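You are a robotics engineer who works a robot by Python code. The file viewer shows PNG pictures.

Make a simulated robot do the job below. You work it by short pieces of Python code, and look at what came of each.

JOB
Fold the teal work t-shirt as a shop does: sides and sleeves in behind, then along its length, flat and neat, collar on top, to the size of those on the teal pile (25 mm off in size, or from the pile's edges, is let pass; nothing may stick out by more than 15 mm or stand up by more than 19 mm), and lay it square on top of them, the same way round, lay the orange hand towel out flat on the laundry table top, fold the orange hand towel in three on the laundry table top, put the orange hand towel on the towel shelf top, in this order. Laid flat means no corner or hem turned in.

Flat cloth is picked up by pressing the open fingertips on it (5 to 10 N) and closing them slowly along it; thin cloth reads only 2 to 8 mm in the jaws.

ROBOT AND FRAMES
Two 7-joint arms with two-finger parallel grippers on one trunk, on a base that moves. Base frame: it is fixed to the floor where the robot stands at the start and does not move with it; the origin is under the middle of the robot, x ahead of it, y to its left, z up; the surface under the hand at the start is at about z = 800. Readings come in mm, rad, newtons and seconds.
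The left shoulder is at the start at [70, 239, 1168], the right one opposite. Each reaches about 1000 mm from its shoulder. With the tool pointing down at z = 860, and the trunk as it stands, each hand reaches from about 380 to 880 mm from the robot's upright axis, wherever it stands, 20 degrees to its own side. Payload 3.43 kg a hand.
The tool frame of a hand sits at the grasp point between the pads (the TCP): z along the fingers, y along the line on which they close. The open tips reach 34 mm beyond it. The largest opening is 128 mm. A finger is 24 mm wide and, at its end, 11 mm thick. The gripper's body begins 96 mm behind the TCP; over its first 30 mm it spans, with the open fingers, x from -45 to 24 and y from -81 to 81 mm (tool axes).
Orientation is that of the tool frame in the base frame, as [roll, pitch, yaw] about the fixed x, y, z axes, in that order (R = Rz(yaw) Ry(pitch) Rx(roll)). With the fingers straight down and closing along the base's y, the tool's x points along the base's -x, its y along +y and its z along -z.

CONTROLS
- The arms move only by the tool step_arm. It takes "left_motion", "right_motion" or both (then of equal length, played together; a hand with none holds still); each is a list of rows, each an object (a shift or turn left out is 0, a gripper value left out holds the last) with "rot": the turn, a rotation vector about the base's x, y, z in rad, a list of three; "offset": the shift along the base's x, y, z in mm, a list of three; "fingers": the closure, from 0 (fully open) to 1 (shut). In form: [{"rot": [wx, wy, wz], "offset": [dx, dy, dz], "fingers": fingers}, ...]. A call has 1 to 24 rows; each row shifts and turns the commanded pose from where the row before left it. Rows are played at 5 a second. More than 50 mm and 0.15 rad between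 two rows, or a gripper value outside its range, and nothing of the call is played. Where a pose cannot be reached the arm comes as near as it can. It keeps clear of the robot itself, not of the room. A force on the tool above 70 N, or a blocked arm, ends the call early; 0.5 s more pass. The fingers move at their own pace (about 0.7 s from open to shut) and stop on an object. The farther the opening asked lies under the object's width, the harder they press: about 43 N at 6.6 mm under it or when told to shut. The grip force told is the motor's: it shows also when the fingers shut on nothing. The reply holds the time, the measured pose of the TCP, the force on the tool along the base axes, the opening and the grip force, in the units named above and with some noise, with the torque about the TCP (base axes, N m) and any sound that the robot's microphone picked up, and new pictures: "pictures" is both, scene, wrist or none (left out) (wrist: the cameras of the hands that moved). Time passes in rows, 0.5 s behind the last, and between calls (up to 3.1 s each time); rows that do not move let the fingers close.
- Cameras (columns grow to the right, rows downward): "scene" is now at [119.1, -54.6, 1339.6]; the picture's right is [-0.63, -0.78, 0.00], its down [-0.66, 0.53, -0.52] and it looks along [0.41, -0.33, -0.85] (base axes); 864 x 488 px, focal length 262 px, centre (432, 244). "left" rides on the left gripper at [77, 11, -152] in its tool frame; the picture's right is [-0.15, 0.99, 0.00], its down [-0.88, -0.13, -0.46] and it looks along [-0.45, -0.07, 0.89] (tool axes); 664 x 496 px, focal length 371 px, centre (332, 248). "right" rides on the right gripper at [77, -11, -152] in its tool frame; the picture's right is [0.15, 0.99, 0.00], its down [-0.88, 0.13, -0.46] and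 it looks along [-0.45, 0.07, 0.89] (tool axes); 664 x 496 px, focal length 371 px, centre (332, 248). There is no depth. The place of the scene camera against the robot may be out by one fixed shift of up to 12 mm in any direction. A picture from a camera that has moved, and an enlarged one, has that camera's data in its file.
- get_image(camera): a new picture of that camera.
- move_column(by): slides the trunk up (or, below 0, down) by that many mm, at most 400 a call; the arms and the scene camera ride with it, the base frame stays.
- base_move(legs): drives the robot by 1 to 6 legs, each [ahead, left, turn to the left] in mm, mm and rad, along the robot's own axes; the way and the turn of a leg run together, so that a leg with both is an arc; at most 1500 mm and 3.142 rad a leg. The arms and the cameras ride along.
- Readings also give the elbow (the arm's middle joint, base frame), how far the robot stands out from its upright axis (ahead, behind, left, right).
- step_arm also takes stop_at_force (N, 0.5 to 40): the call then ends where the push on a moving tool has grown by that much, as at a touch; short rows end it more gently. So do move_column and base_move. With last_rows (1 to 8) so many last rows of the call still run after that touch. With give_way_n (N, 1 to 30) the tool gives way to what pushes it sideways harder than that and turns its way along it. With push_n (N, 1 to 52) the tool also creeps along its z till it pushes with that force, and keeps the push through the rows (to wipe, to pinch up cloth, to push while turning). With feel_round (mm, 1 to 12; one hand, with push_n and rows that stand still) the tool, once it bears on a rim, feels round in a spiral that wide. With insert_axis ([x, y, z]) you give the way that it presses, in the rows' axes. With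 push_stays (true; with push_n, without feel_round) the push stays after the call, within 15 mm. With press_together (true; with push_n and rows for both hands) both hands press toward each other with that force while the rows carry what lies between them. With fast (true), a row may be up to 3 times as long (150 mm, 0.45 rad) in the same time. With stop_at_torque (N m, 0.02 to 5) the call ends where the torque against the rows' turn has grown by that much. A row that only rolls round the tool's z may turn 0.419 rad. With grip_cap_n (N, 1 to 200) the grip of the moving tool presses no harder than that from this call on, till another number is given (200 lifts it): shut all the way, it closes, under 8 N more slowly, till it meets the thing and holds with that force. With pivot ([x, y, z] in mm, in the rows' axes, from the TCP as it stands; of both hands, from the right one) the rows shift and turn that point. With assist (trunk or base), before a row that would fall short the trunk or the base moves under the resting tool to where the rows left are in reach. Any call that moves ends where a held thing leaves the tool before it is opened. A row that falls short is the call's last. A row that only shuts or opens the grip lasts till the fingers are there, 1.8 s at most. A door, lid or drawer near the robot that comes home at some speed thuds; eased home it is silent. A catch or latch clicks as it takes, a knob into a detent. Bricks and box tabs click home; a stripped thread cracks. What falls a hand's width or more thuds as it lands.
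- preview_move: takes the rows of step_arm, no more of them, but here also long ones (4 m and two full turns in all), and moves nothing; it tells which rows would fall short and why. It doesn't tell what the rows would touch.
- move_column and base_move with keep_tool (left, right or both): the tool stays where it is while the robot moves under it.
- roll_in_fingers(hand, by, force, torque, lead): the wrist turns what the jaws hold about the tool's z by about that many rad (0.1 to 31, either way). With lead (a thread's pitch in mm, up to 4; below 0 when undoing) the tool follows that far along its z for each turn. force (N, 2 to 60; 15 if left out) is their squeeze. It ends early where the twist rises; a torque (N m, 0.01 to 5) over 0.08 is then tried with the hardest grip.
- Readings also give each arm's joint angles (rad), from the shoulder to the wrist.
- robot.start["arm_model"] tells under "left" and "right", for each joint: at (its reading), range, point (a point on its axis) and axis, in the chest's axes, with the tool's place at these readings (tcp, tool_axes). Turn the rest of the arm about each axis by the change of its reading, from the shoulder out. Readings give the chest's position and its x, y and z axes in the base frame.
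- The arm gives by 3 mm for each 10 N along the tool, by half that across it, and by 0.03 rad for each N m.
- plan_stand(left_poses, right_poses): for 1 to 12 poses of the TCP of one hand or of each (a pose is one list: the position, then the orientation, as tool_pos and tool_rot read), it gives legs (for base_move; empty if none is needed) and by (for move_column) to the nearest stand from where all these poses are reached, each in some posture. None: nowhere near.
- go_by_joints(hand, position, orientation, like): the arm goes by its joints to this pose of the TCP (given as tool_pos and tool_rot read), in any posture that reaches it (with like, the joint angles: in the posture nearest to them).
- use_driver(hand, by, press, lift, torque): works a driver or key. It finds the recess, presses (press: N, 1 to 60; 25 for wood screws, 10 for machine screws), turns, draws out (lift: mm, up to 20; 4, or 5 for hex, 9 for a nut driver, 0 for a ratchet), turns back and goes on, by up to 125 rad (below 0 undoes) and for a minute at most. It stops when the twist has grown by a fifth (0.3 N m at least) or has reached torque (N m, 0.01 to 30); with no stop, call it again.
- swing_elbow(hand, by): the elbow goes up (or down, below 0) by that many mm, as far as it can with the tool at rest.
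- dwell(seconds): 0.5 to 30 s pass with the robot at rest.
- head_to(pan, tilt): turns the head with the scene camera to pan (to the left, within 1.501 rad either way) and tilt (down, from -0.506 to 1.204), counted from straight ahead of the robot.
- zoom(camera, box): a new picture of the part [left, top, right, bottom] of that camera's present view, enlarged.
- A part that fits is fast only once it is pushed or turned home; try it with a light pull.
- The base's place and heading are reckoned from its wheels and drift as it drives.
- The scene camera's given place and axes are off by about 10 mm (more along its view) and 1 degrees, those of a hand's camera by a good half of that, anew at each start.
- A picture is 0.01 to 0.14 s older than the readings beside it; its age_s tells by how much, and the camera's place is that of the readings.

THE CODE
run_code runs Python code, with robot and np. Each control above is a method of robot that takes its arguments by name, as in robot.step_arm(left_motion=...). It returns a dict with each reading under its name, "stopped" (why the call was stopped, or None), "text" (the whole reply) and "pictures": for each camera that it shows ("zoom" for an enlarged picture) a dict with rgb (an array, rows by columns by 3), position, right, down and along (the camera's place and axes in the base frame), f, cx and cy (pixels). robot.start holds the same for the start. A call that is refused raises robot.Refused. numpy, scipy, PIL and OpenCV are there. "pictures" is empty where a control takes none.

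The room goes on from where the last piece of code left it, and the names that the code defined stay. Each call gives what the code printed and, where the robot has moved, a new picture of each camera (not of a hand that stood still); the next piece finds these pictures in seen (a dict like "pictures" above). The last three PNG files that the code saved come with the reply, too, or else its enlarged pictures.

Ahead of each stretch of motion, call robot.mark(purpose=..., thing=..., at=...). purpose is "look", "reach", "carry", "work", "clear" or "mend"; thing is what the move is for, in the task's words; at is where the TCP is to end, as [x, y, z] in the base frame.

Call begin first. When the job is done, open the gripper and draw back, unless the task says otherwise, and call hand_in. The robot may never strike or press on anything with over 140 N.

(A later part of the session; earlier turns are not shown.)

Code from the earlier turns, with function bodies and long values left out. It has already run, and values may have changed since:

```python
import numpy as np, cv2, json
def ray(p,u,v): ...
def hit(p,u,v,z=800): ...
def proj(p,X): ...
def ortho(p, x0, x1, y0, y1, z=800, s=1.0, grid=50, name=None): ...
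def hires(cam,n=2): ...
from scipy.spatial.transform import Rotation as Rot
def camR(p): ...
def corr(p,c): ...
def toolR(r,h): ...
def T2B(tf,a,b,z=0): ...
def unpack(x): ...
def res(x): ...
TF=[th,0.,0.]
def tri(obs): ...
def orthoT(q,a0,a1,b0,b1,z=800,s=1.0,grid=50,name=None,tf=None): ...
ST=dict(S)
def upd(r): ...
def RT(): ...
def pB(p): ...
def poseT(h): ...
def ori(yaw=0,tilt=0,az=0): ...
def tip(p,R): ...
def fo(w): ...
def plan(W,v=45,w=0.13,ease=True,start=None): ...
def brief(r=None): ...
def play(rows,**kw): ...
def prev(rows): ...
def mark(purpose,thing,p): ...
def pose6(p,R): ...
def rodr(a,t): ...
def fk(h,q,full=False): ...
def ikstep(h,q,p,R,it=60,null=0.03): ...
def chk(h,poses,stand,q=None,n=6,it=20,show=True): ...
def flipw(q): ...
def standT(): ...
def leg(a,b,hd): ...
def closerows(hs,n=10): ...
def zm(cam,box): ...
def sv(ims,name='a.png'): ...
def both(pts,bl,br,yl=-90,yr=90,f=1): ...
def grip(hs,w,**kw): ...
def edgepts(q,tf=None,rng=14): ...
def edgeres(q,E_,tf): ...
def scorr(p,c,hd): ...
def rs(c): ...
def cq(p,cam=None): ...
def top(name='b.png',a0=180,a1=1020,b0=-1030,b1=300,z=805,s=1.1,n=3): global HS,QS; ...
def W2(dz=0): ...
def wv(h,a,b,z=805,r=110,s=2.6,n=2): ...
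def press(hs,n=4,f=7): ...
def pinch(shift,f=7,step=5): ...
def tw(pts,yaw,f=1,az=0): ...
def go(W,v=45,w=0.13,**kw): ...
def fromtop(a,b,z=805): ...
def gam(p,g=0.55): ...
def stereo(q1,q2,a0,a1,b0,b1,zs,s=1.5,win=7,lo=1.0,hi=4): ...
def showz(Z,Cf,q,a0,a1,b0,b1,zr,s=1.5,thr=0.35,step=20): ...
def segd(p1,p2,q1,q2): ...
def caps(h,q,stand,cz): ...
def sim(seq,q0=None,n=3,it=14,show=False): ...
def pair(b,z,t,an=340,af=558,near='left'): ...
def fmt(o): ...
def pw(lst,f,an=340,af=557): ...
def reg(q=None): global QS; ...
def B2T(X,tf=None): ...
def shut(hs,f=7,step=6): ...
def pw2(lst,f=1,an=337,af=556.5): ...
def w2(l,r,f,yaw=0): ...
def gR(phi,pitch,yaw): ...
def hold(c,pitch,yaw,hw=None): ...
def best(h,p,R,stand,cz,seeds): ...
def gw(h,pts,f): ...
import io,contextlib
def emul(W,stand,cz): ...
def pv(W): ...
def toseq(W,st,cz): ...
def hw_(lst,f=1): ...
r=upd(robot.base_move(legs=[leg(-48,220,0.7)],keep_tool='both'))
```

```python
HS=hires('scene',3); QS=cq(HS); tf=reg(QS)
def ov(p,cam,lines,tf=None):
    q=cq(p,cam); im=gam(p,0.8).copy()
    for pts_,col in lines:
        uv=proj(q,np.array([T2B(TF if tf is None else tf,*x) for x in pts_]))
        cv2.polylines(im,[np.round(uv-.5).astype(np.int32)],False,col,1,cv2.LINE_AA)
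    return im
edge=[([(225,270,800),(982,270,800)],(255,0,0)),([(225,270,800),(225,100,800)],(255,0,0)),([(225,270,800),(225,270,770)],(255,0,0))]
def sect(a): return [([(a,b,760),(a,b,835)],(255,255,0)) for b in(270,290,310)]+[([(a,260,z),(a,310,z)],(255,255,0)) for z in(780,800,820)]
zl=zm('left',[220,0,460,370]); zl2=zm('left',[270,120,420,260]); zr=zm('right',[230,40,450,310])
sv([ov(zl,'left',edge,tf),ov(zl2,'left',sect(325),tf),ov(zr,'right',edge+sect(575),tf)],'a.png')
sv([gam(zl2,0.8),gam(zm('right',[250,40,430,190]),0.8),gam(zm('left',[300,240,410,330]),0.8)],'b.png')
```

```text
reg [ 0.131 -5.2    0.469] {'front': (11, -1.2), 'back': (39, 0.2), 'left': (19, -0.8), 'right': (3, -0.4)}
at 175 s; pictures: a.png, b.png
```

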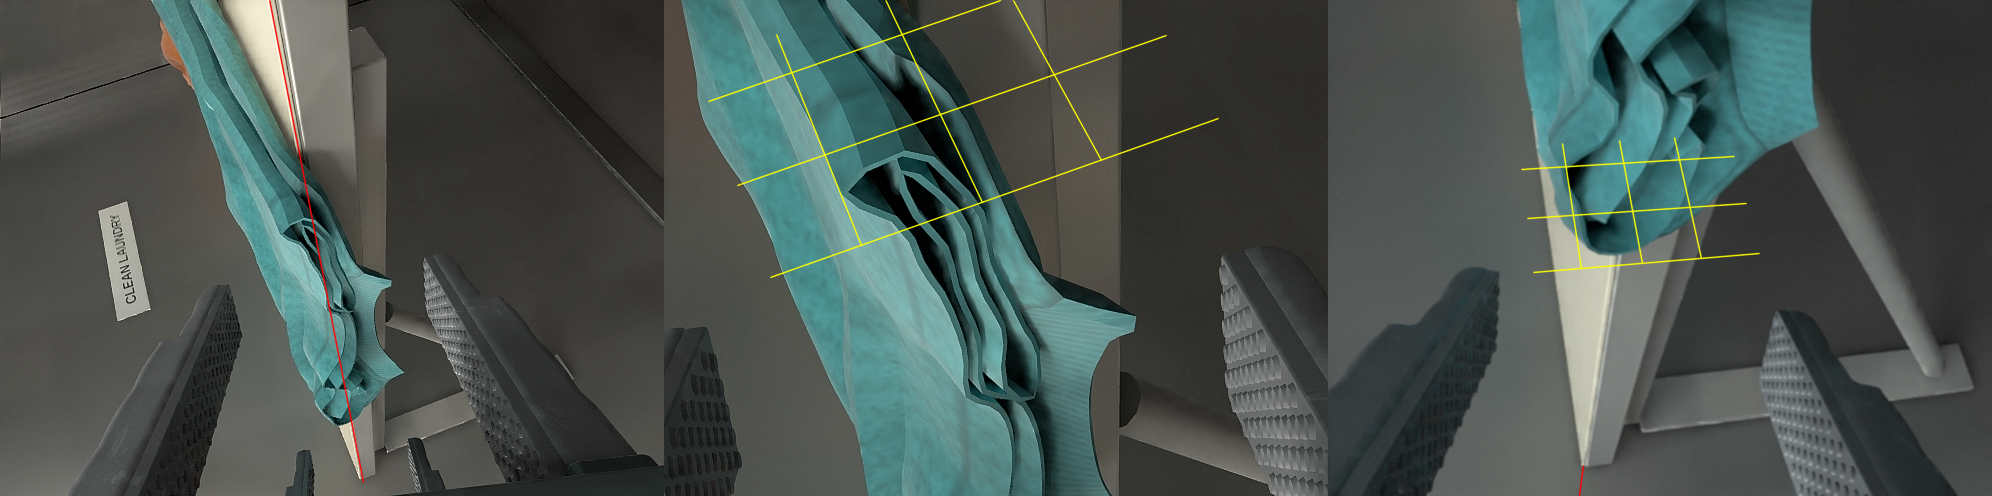

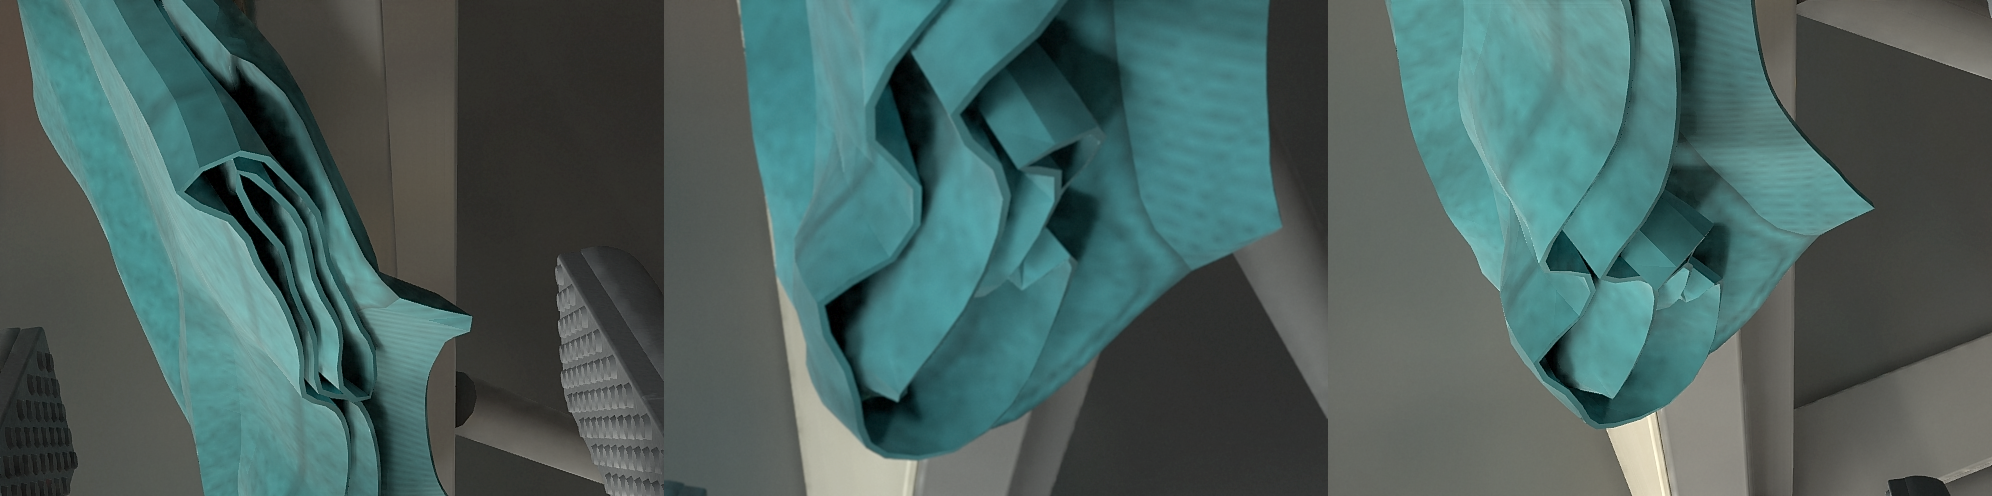

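```python
ql=cq(seen['left'],'left'); qr=cq(seen['right'],'right')
for t_ in(TF,tf):
    print(np.round(t_,3),'far corner',proj(ql,T2B(t_,982,270,800)).round(1),proj(qr,T2B(t_,982,270,800)).round(1),'edge',proj(ql,T2B(t_,270,270,800)).round(1),proj(ql,T2B(t_,305,270,800)).round(1),proj(qr,T2B(t_,700,270,800)).round(1))
z1=zm('left',[335,325,390,366]); z2=zm('right',[275,260,330,301]); z3=zm('left',[280,30,350,135])
L_=lambda t_:[([(225,270,800),(982,270,800),(982,200,800)],(255,0,0))]
ims=[]
for z_,c in((z1,'left'),(z2,'right'),(z3,'left')):
    q=cq(z_,c); im=gam(z_,0.8).copy()
    for t_,col in((TF,(0,0,255)),(tf,(255,0,0))):
        uv=proj(q,np.array([T2B(t_,*x) for x in[(250,270,800),(400,270,800)]+([(982,270,800),(982,200,800)])][(0 if c=='left' else 1):]))
        if c=='right': uv[0]=proj(q,T2B(t_,600,270,800))
        cv2.polylines(im,[np.round(uv-.5).astype(np.int32)],False,col,1,cv2.LINE_AA)
    ims.append(im)
sv(ims,'a.png')
for n,o in[('far collar tip',[(ql,393,278),(qr,426,110)]),('far hem corner',[(ql,345,316),(qr,311,177)])]:
    X,e=tri(o); print(n,B2T(X,tf).round(),e)
```

```text
[0.147 0.    0.   ] far corner [366.2 367. ] [299.7 302.6] edge [304.3  48.9] [316. 109.] [310.2 227.6]
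[ 0.131 -5.2    0.469] far corner [363.5 360. ] [298.5 293.4] edge [301.6  42.9] [313.3 102.8] [308.6 216.9]
far collar tip [528. 298. 755.] [2.1, 4.2]
far hem corner [577. 302. 814.] [3.0, 5.8]
at 175 s; pictures: a.png
```

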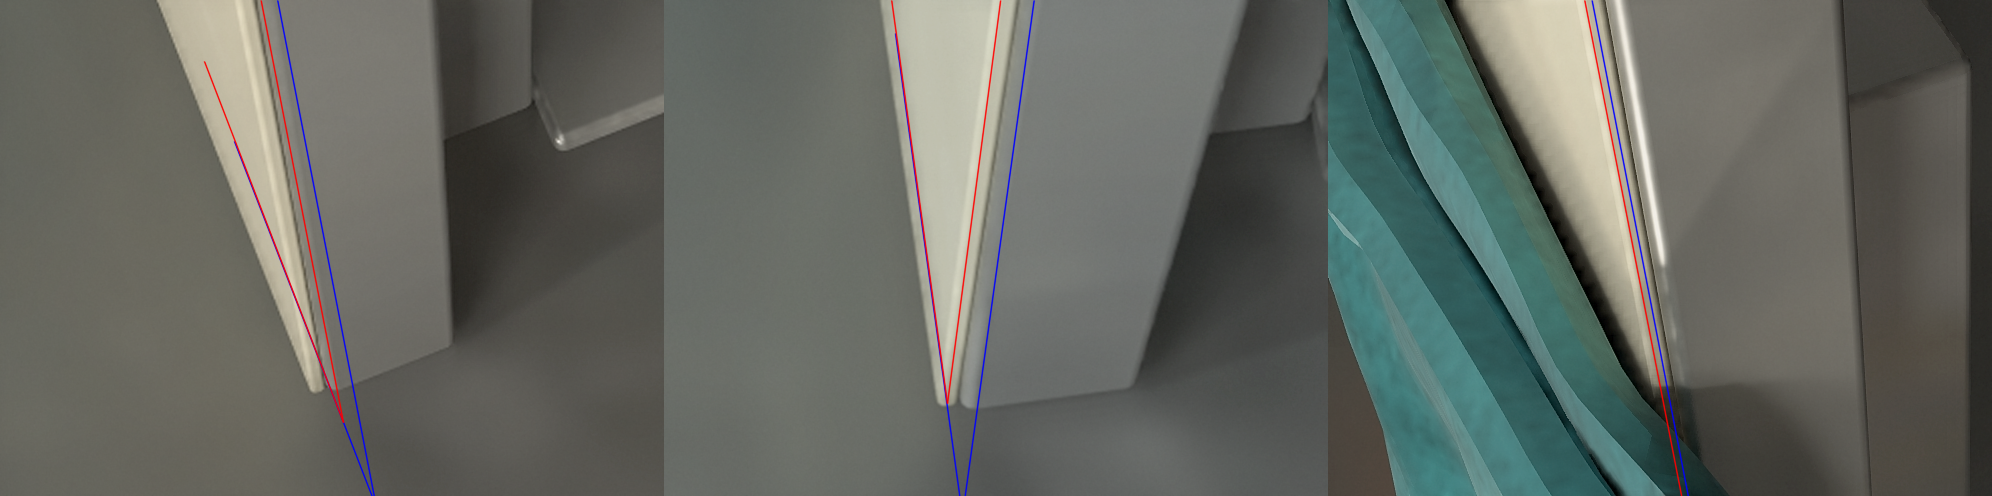

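```python
TF[:]=list(tf)
f=fo(76)
go({'left':gw('left',[(338,305,805,15,0),(338,276,805,15,0)],f),'right':gw('right',[(577,308,805,15,0),(578,277,805,15,0)],f)},v=14); brief()
sv([gam(zm('left',[220,90,470,300]),0.8),gam(zm('right',[210,80,460,290]),0.8)],'a.png')
```

```text
t=177.2 stopped=None chest z=1427.0
 left: tcp[319.2 303.7 812.7] tip[337.8 276.2 805.3] z[ 0.55 -0.81 -0.22] x[-0.84 -0.53 -0.14] F[-2.4 -0.8  2.7] w=75.9 g=0.1 q=[ 0.79  0.17 -2.19  1.27  0.81  0.54  1.41] el[  43.  670. 1114.]
 right: tcp[556.5 302.3 812. ] tip[578.3 277.1 805.3] z[ 0.64 -0.74 -0.2 ] x[-0.77 -0.62 -0.16] F[4.5 0.2 1.2] w=76.2 g=0.1 q=[ 0.85  0.1  -2.13  0.81  0.74 -1.95  1.4 ] el[ 409.  270. 1130.]
at 177 s; pictures: scene, right, left, a.png
```

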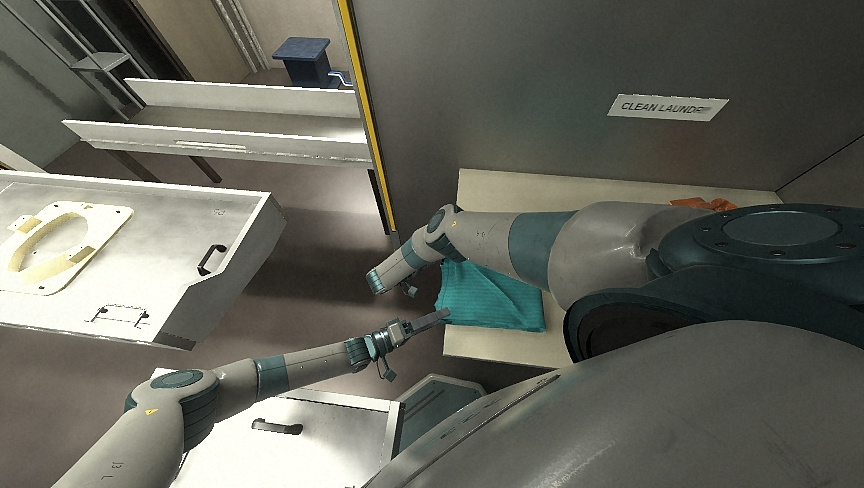

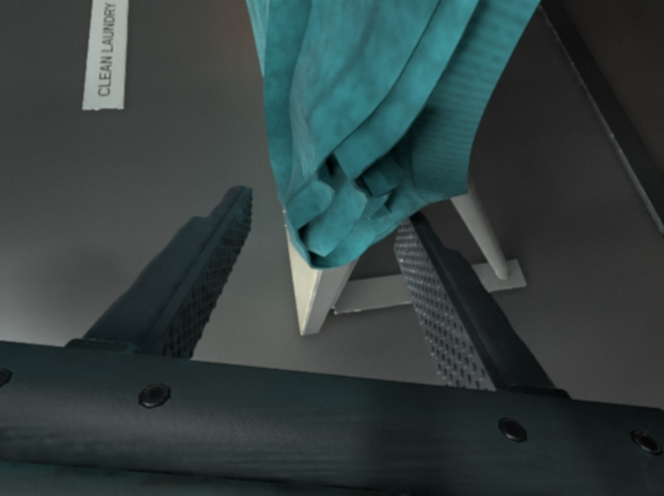

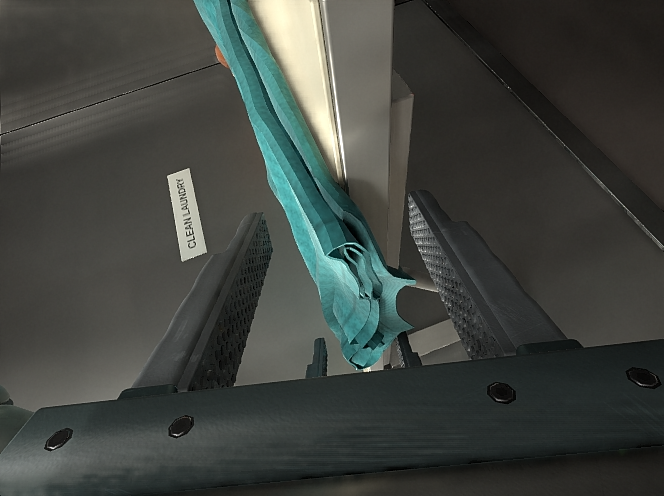

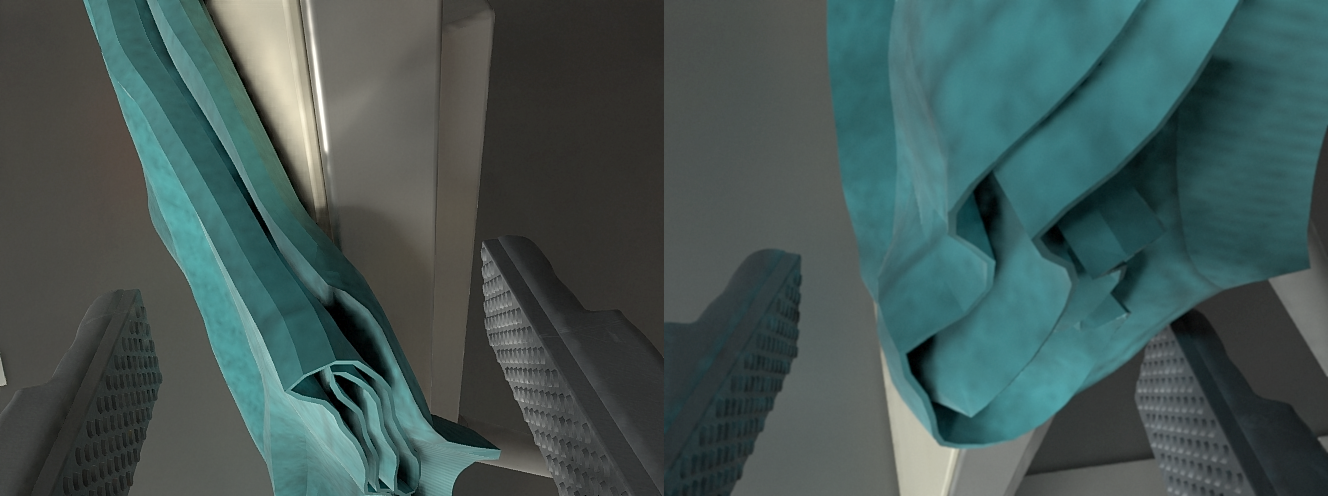

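```python
dv=(RT()@[0,0.8,0]).round(2).tolist()
play({h:[dict(offset=dv,fingers=fo(w)) for w in(64,52,42,32,24)]+[dict(offset=[0,0,0],fingers=fo(17)),dict(offset=[0,0,0],fingers=1.0),dict(offset=[0,0,0],fingers=1.0)] for h in('left','right')}); brief()
sv([gam(zm('left',[220,110,450,300]),0.8),gam(zm('right',[210,100,440,290]),0.8)],'a.png')
```

```text
t=189.8 stopped=None chest z=1427.0
 left: tcp[319.7 307.1 814. ] tip[338.1 279.5 806.7] z[ 0.54 -0.81 -0.22] x[-0.84 -0.52 -0.14] F[-2.4 -2.2  5.1] w=7.2 g=13.2 q=[ 0.8   0.17 -2.2   1.27  0.8   0.55  1.42] el[  45.  672. 1117.]
 right: tcp[556.4 305.7 813.6] tip[578.2 280.4 807.1] z[ 0.64 -0.74 -0.19] x[-0.77 -0.62 -0.17] F[ 4.9 -0.4  4.2] w=8.2 g=38.2 q=[ 0.84  0.09 -2.12  0.78  0.74 -1.95  1.39] el[ 405.  274. 1129.]
at 190 s; pictures: scene, right, left, a.png
```

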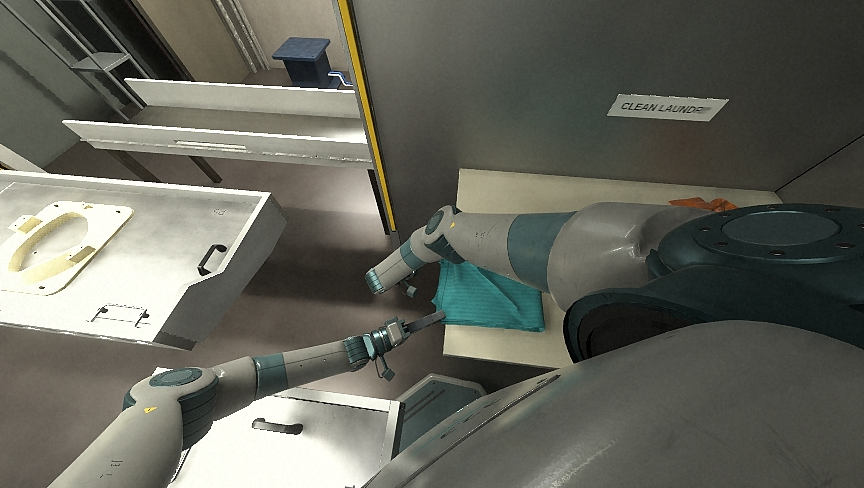

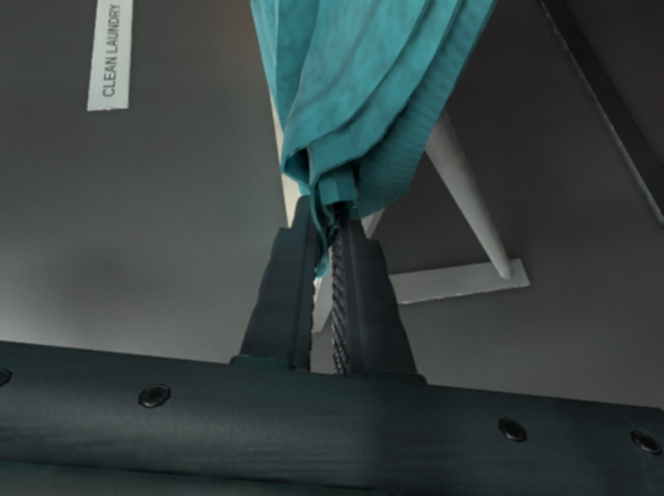

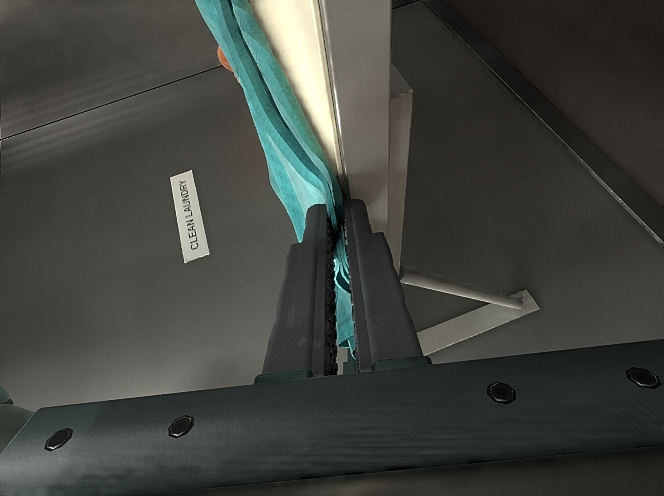

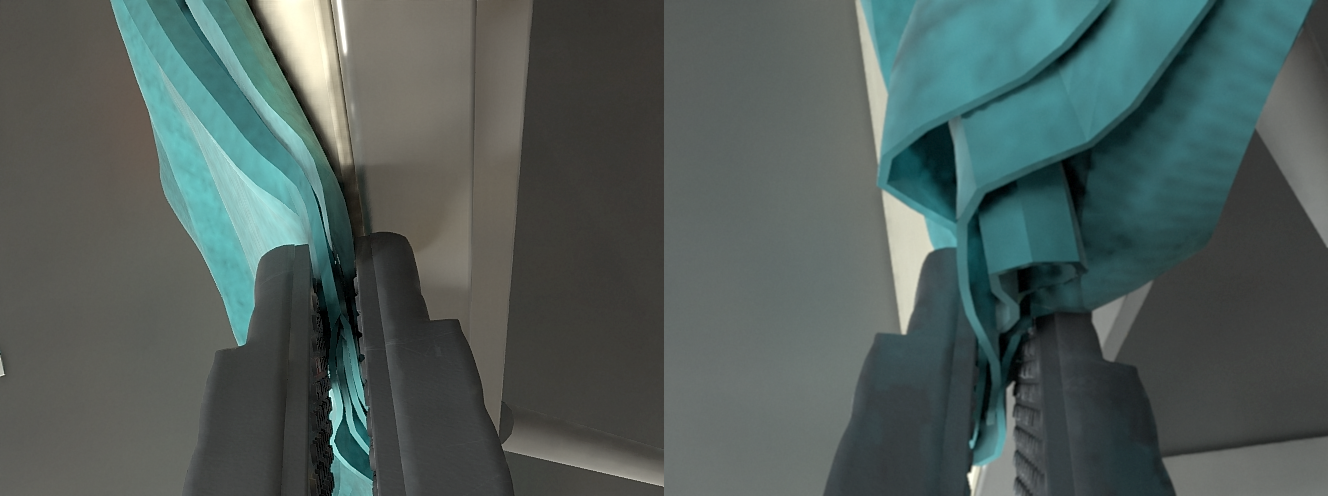

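```python
HW=120
LIFT=[((458,283,850),22,0),((458,272,925),42,0),((458,255,1060),68,0),((462,255,1190),86,-5)]
s0=standT(); print(s0)
def carry(st,z=1215,d=(610,40)): return (Rot.from_euler('z',st[2]).apply([*d,0])+[st[0],st[1],z],92,np.degrees(st[2])-63)
W0=hw_(LIFT+[carry(s0)]); print(pv(W0))
LAY=[((660,-725,1178),100,-92),((505,-725,1010),114,-92),((345,-725,860),125,-92),((300,-715,900),122,-92)]
for st in[(-60,-400,-0.5),(-70,-370,-0.5),(-50,-400,-0.4),(-90,-420,-0.5)]:
    W1=emul(hw_(LAY),st,1427); W={h:W0[h]+W1[h] for h in W0}
    print(st,pv(W)[:500])
```

```text
[-48.282 214.038   0.704]
every row is in reach
(-60, -400, -0.5) every row is in reach
(-70, -370, -0.5) every row is in reach
(-50, -400, -0.4) every row is in reach
(-90, -420, -0.5) every row is in reach
at 190 s; pictures: scene
```

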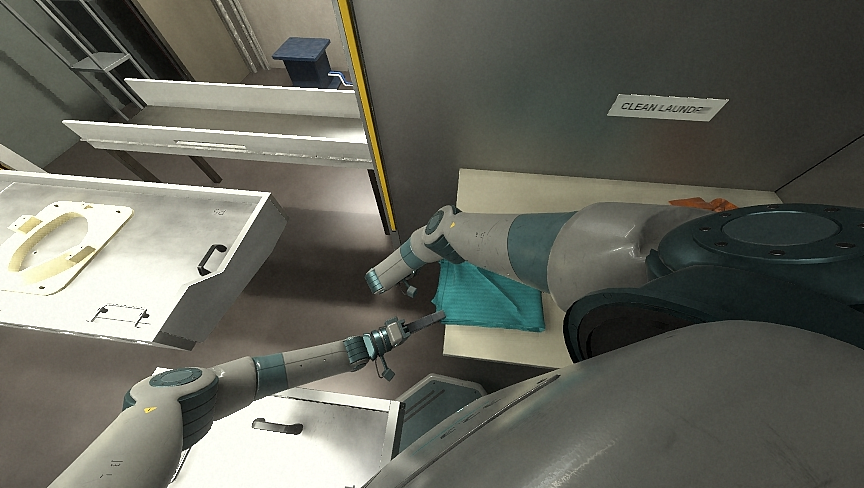

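```python
mark('carry','teal work t-shirt',(335,-615,885))
go(hw_([((458,283,850),22,0),((458,268,925),42,0),((460,235,1060),68,-4),((470,215,1205),88,-20)]),v=28,w=0.1); brief()
```

```text
NOT PLAYED: right hand would fall short: row 17, 18 (row 17: joint 4 at its end (1 is at the shoulder); short by 11.0 mm and 0.035 rad; the last pose is in reach with the trunk moved by -100.0 mm; with assist the robot looks for a place from which the rows are in reach)
t=189.8 stopped=None chest z=1427.0
 left: tcp[319.7 307.1 814. ] tip[338.1 279.5 806.7] z[ 0.54 -0.81 -0.22] x[-0.84 -0.52 -0.14] F[-2.4 -2.2  5.1] w=7.2 g=13.2 q=[ 0.8   0.17 -2.2   1.27  0.8   0.55  1.42] el[  45.  672. 1117.]
 right: tcp[556.4 305.7 813.6] tip[578.2 280.4 807.1] z[ 0.64 -0.74 -0.19] x[-0.77 -0.62 -0.17] F[ 4.9 -0.4  4.2] w=8.2 g=38.2 q=[ 0.84  0.09 -2.12  0.78  0.74 -1.95  1.39] el[ 405.  274. 1129.]
at 190 s; pictures: scene
```

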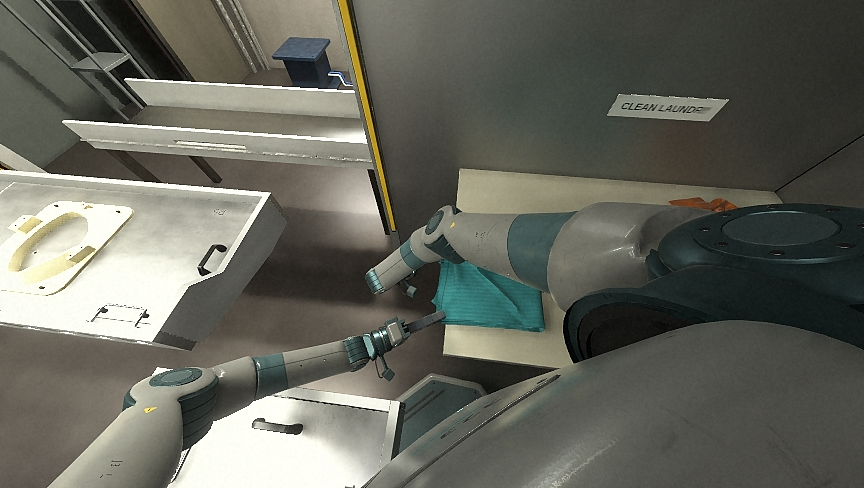

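```python
go(hw_([((458,283,850),22,0),((462,270,925),42,0),((485,248,1060),68,-5),((525,238,1205),87,-20)]),v=28,w=0.1); brief()
```

```text
t=195.0 stopped=None chest z=1425.9
 left: tcp[ 394.9  287.8 1231.9] tip[ 412.   280.2 1203.5] z[ 0.5  -0.22 -0.84] x[-0.8   0.26 -0.55] F[-1.5 -0.3  0.5] w=6.7 g=11.4 q=[ 1.3  -0.1  -1.36  2.14  0.96 -1.61  1.06] el[ 213.  654. 1320.]
 right: tcp[ 617.6  206.9 1229.8] tip[ 637.7  198.4 1203.7] z[ 0.59 -0.25 -0.77] x[-0.73  0.23 -0.64] F[ 2.6 -0.8 -1.2] w=7.7 g=35.8 q=[ 1.82  1.09 -1.92  2.37  1.06 -1.9   2.24] el[ 567.  -55. 1470.]
at 195 s; pictures: scene, right, left
```

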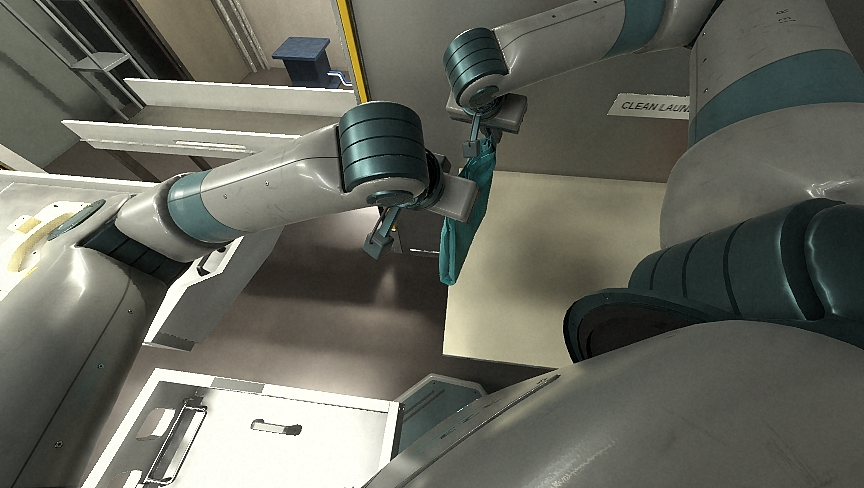

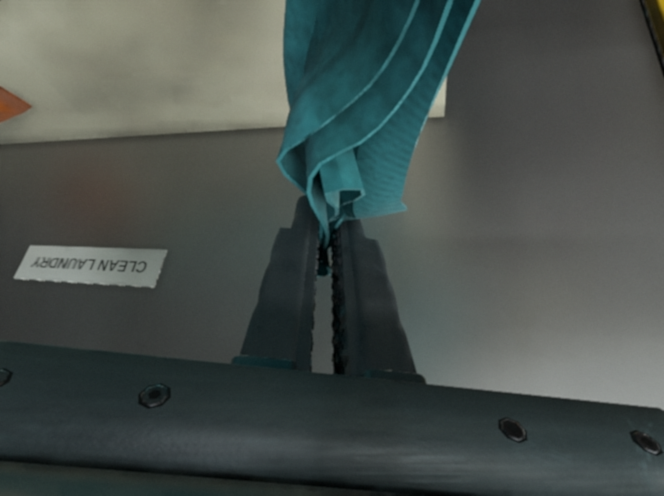

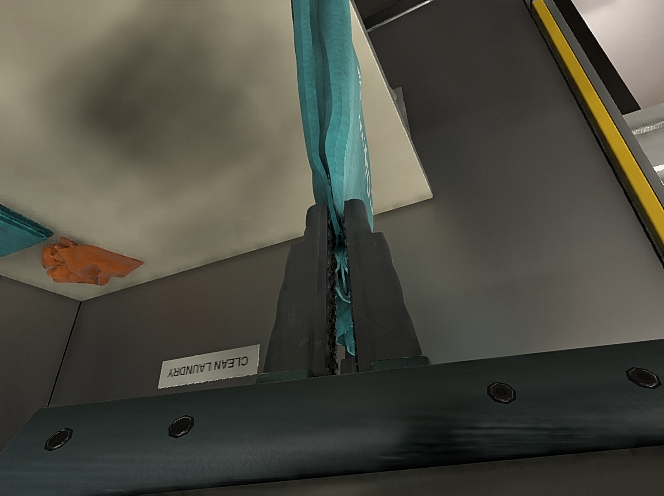

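```python
r=upd(robot.base_move(legs=[leg(-25,-205,0.7)],keep_tool='both')); print(r['stopped'],standT()); brief()
if not r['stopped']:
    upd(robot.head_to(pan=0.0,tilt=0.85))
    r=upd(robot.base_move(legs=[leg(-60,-385,-0.48)])); print(r['stopped'],standT()); brief(); print(ST['stands out'])
```

```text
None [ -21.342 -196.885    0.713]
t=204.8 stopped=None chest z=1427.6
 left: tcp[ 389.2  295.7 1231.8] tip[ 406.3  288.1 1203.4] z[ 0.5  -0.22 -0.83] x[-0.8   0.25 -0.55] F[-0.7 -0.4  0.6] w=6.7 g=11.1 q=[ 1.26  0.71 -1.11  1.91  1.42 -1.29  0.08] el[ -43.  439. 1335.]
 right: tcp[ 612.6  218.  1230.1] tip[ 632.9  209.7 1204.1] z[ 0.6  -0.24 -0.76] x[-0.73  0.22 -0.64] F[ 2.1  0.2 -2.2] w=7.7 g=36.1 q=[ 1.68  0.09 -1.8   1.23  1.18 -1.82  2.11] el[ 518.  -61. 1466.]
None [ -61.997 -387.108   -0.45 ]
t=210.0 stopped=None chest z=1427.6
 left: tcp[ 557.4 -565.4 1231.9] tip[ 557.4 -584.2 1203.5] z[-0.   -0.55 -0.83] x[-0.09  0.83 -0.55] F[0.  0.9 0.4] w=6.6 g=11.2 q=[ 1.26  0.71 -1.11  1.91  1.42 -1.3   0.08] el[ 517. -112. 1335.]
 right: tcp[ 574.6 -801.2 1230.4] tip[ 575.2 -823.2 1204.5] z[ 0.02 -0.65 -0.76] x[-0.09  0.76 -0.65] F[ 0.5 -1.7 -0.8] w=7.6 g=35.4 q=[ 1.68  0.1  -1.8   1.23  1.18 -1.82  2.11] el[ 281. -826. 1466.]
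[790.0, 300.0, 580.0, 320.0]
at 210 s; pictures: scene, right, left
```

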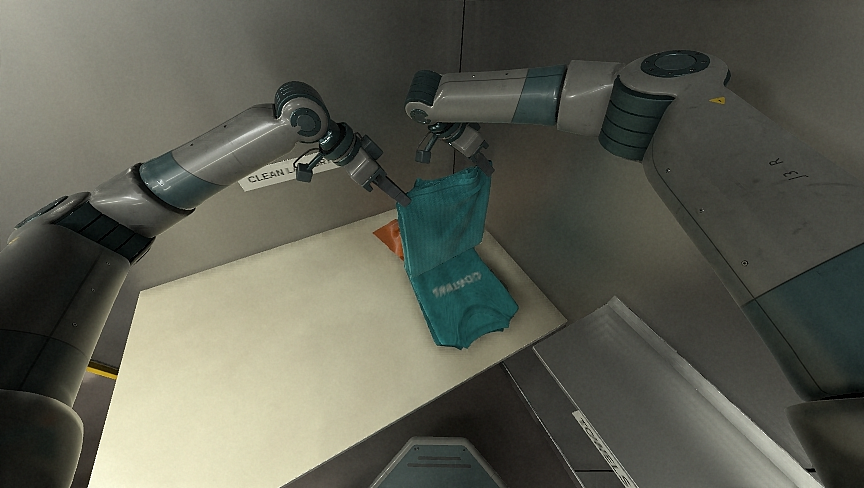

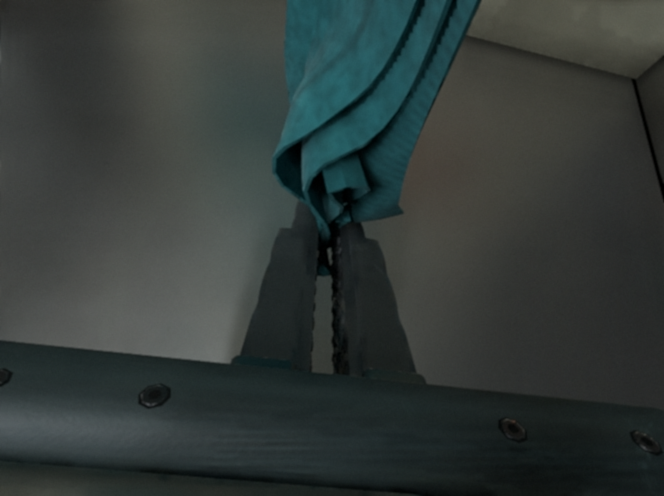

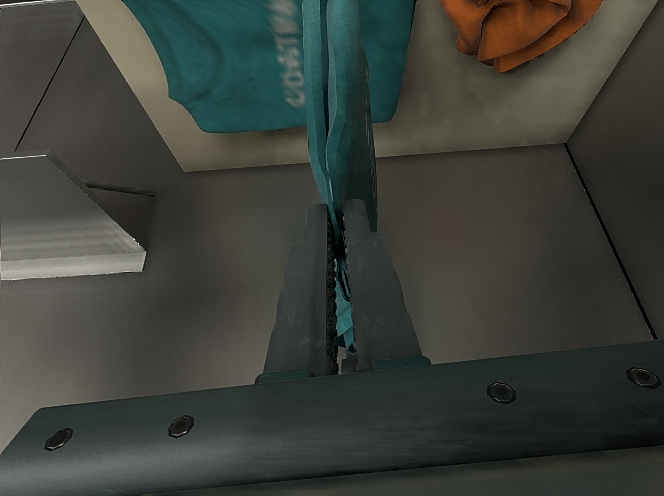

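```python
HS=hires('scene',3); QS=cq(HS)
for i in range(3):
    tf=reg(QS); TF[:]=list(tf)
print(standT()); brief()
sv([gam(zm('scene',[360,150,560,370]),0.8),gam(zm('scene',[500,270,864,488]),0.8)],'a.png')
a=orthoT(QS,200,700,-1000,-500,z=835,s=1.5); b=orthoT(cq(hires('left',2)),200,700,-1000,-500,z=835,s=1.5); sv([a,b],'b.png')
```

```text
reg [  0.159 -10.312  -5.862] {'front': (25, -0.2), 'back': (30, 0.3), 'left': (19, -1.1), 'right': (16, 1.4)}
reg [  0.159 -10.404  -6.185] {'front': (26, -0.4), 'back': (31, 0.4), 'left': (18, -1.1), 'right': (15, 1.6)}
reg [  0.159 -10.42   -6.243] {'front': (26, -0.5), 'back': (31, 0.5), 'left': (18, -1.1), 'right': (15, 1.5)}
[ -67.794 -378.318   -0.478]
t=210.0 stopped=None chest z=1427.6
 left: tcp[ 546.3 -574.2 1231.9] tip[ 545.7 -593.  1203.5] z[-0.02 -0.55 -0.83] x[-0.07  0.83 -0.55] F[0.  0.9 0.4] w=6.6 g=11.2 q=[ 1.26  0.71 -1.11  1.91  1.42 -1.3   0.08] el[ 519. -120. 1335.]
 right: tcp[ 556.8 -810.4 1230.4] tip[ 556.7 -832.4 1204.5] z[-0.   -0.65 -0.76] x[-0.07  0.76 -0.65] F[ 0.4 -1.7 -0.8] w=7.6 g=35.4 q=[ 1.68  0.1  -1.8   1.23  1.18 -1.82  2.11] el[ 262. -827. 1466.]
at 212 s; pictures: a.png, b.png
```

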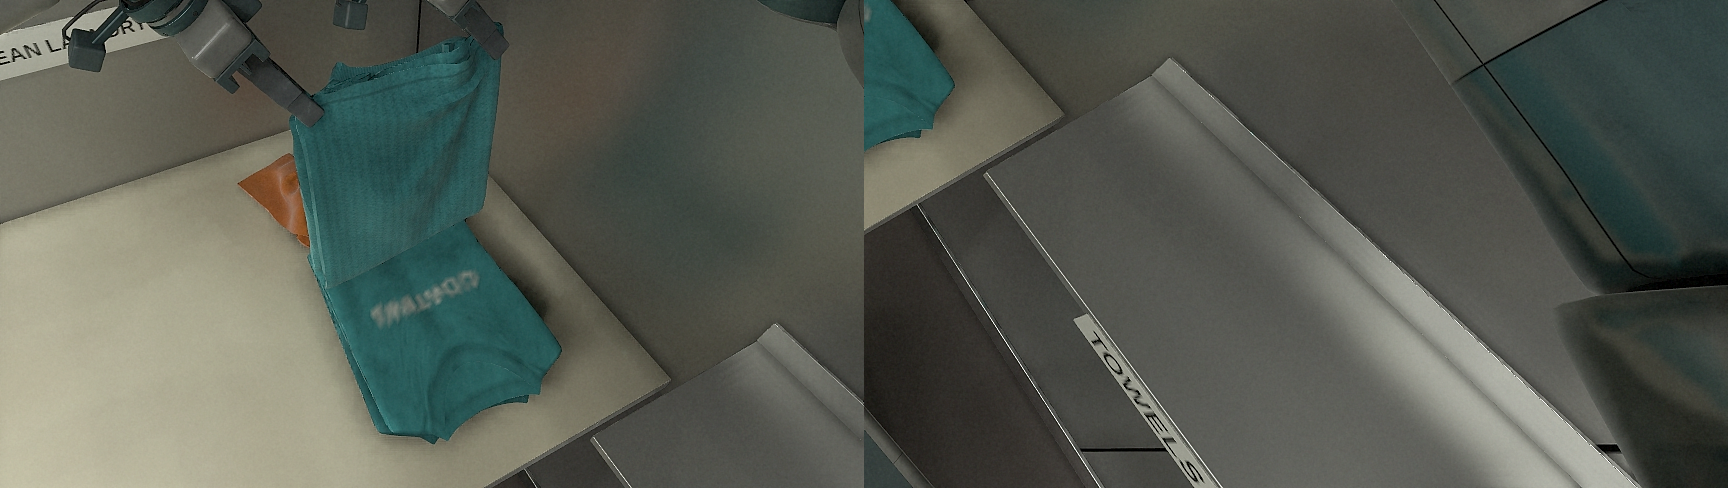

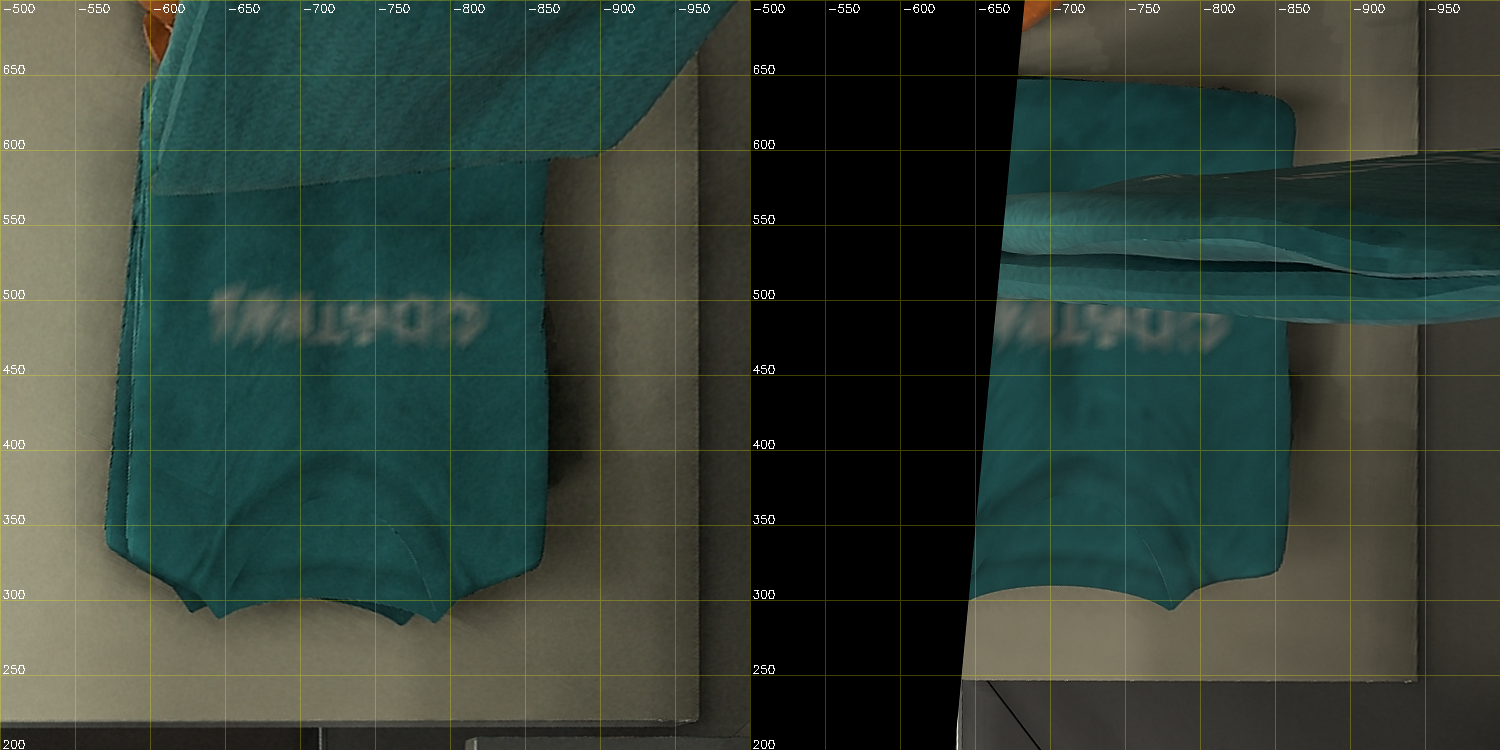

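```python
go(hw_([((652,-728,1160),97,-91.8)]),v=22); brief()
HS=hires('scene',3); QS=cq(HS)
a=orthoT(QS,250,760,-1000,-500,z=842,s=1.5); b=orthoT(cq(hires('left',2)),250,760,-1000,-500,z=842,s=1.5); sv([a,b],'b.png')
```

```text
t=214.8 stopped=None chest z=1427.6
 left: tcp[ 651.1 -592.5 1188.9] tip[ 654.1 -611.2 1160.6] z[ 0.09 -0.55 -0.83] x[ 0.09  0.84 -0.54] F[-0.9  1.2  0.2] w=6.6 g=10.8 q=[ 1.23  0.65 -1.14  1.61  1.34 -1.21 -0.29] el[ 520. -146. 1322.]
 right: tcp[ 644.  -828.6 1185.5] tip[ 646.4 -850.4 1159.6] z[ 0.07 -0.64 -0.76] x[ 0.1   0.76 -0.64] F[ 0.1 -0.5 -1.1] w=7.6 g=35.4 q=[ 1.56 -0.09 -1.79  0.74  1.04 -1.6   2.04] el[ 295. -756. 1417.]
at 216 s; pictures: scene, right, left, b.png
```

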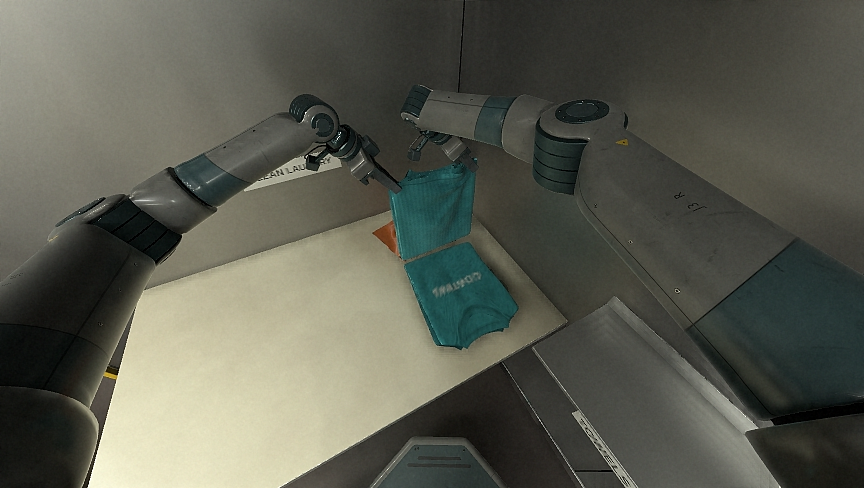

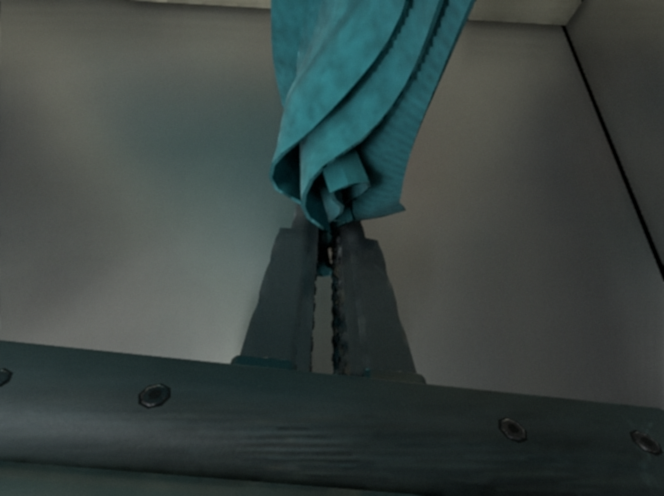

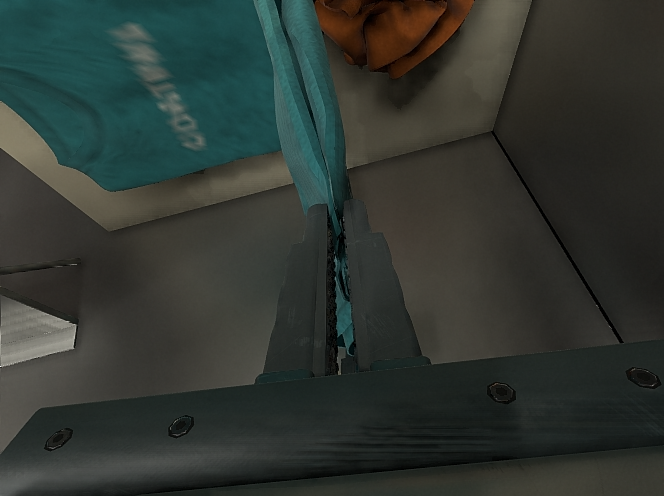

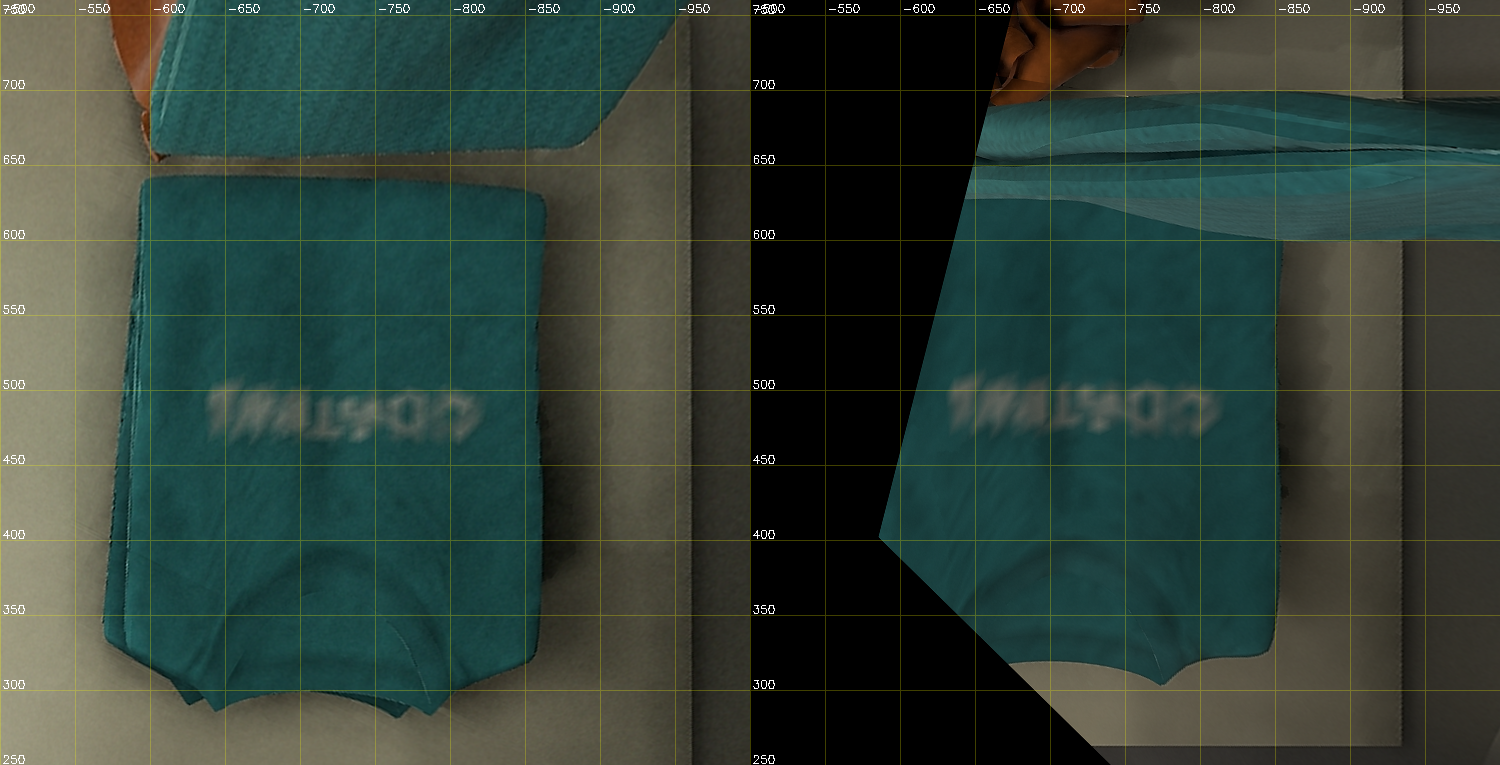

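```python
go(hw_([((645,-725,1137),99,-91.8),((588,-725.5,1084),104,-91.8),((470,-727,975),114,-91.8)]),v=22); brief()
def shelfclear(h='right'):
    q=np.array(ST[h+'_joint angles']); cp=B2T(ST['chest position']); st=standT(); o=[]
    for p1,p2,rr in caps(h,q,(cp[0]-4*np.cos(st[2]),cp[1]-4*np.sin(st[2]),st[2]),cp[2]):
        P_=p1+(p2-p1)*np.linspace(0,1,15)[:,None]
        d=np.stack([np.maximum(P_[:,0]-187,0),np.maximum(P_[:,1]+733,0),np.maximum(np.abs(P_[:,2]-968)-16,0)],1)
        o.append((round(np.linalg.norm(d,axis=1).min()-rr),round((P_[:,1]+991).min()-rr)))
    print('clear of (shelf, wall):',o)
shelfclear()
```

```text
t=220.3 stopped=None chest z=1426.7
 left: tcp[ 462.9 -588.6 1001.1] tip[ 473.8 -607.4  975. ] z[ 0.32 -0.55 -0.77] x[ 0.25  0.83 -0.5 ] F[-0.5  1.3  0.9] w=6.6 g=10.6 q=[ 0.8   0.62 -1.34  2.08  0.4  -1.18  0.2 ] el[ 448. -124. 1177.]
 right: tcp[ 455.7 -825.4  999.1] tip[ 465.5 -847.5  975.3] z[ 0.29 -0.65 -0.7 ] x[ 0.28  0.76 -0.59] F[ 0.6 -1.4 -1.1] w=7.5 g=34.7 q=[ 1.3   0.34 -1.92  1.68  0.58 -1.66  2.83] el[ 184. -906. 1304.]
clear of (shelf, wall): [(260, 24), (213, 34), (210, 194), (164, 196), (230, 244), (237, 133)]
at 220 s; pictures: scene, right, left
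```

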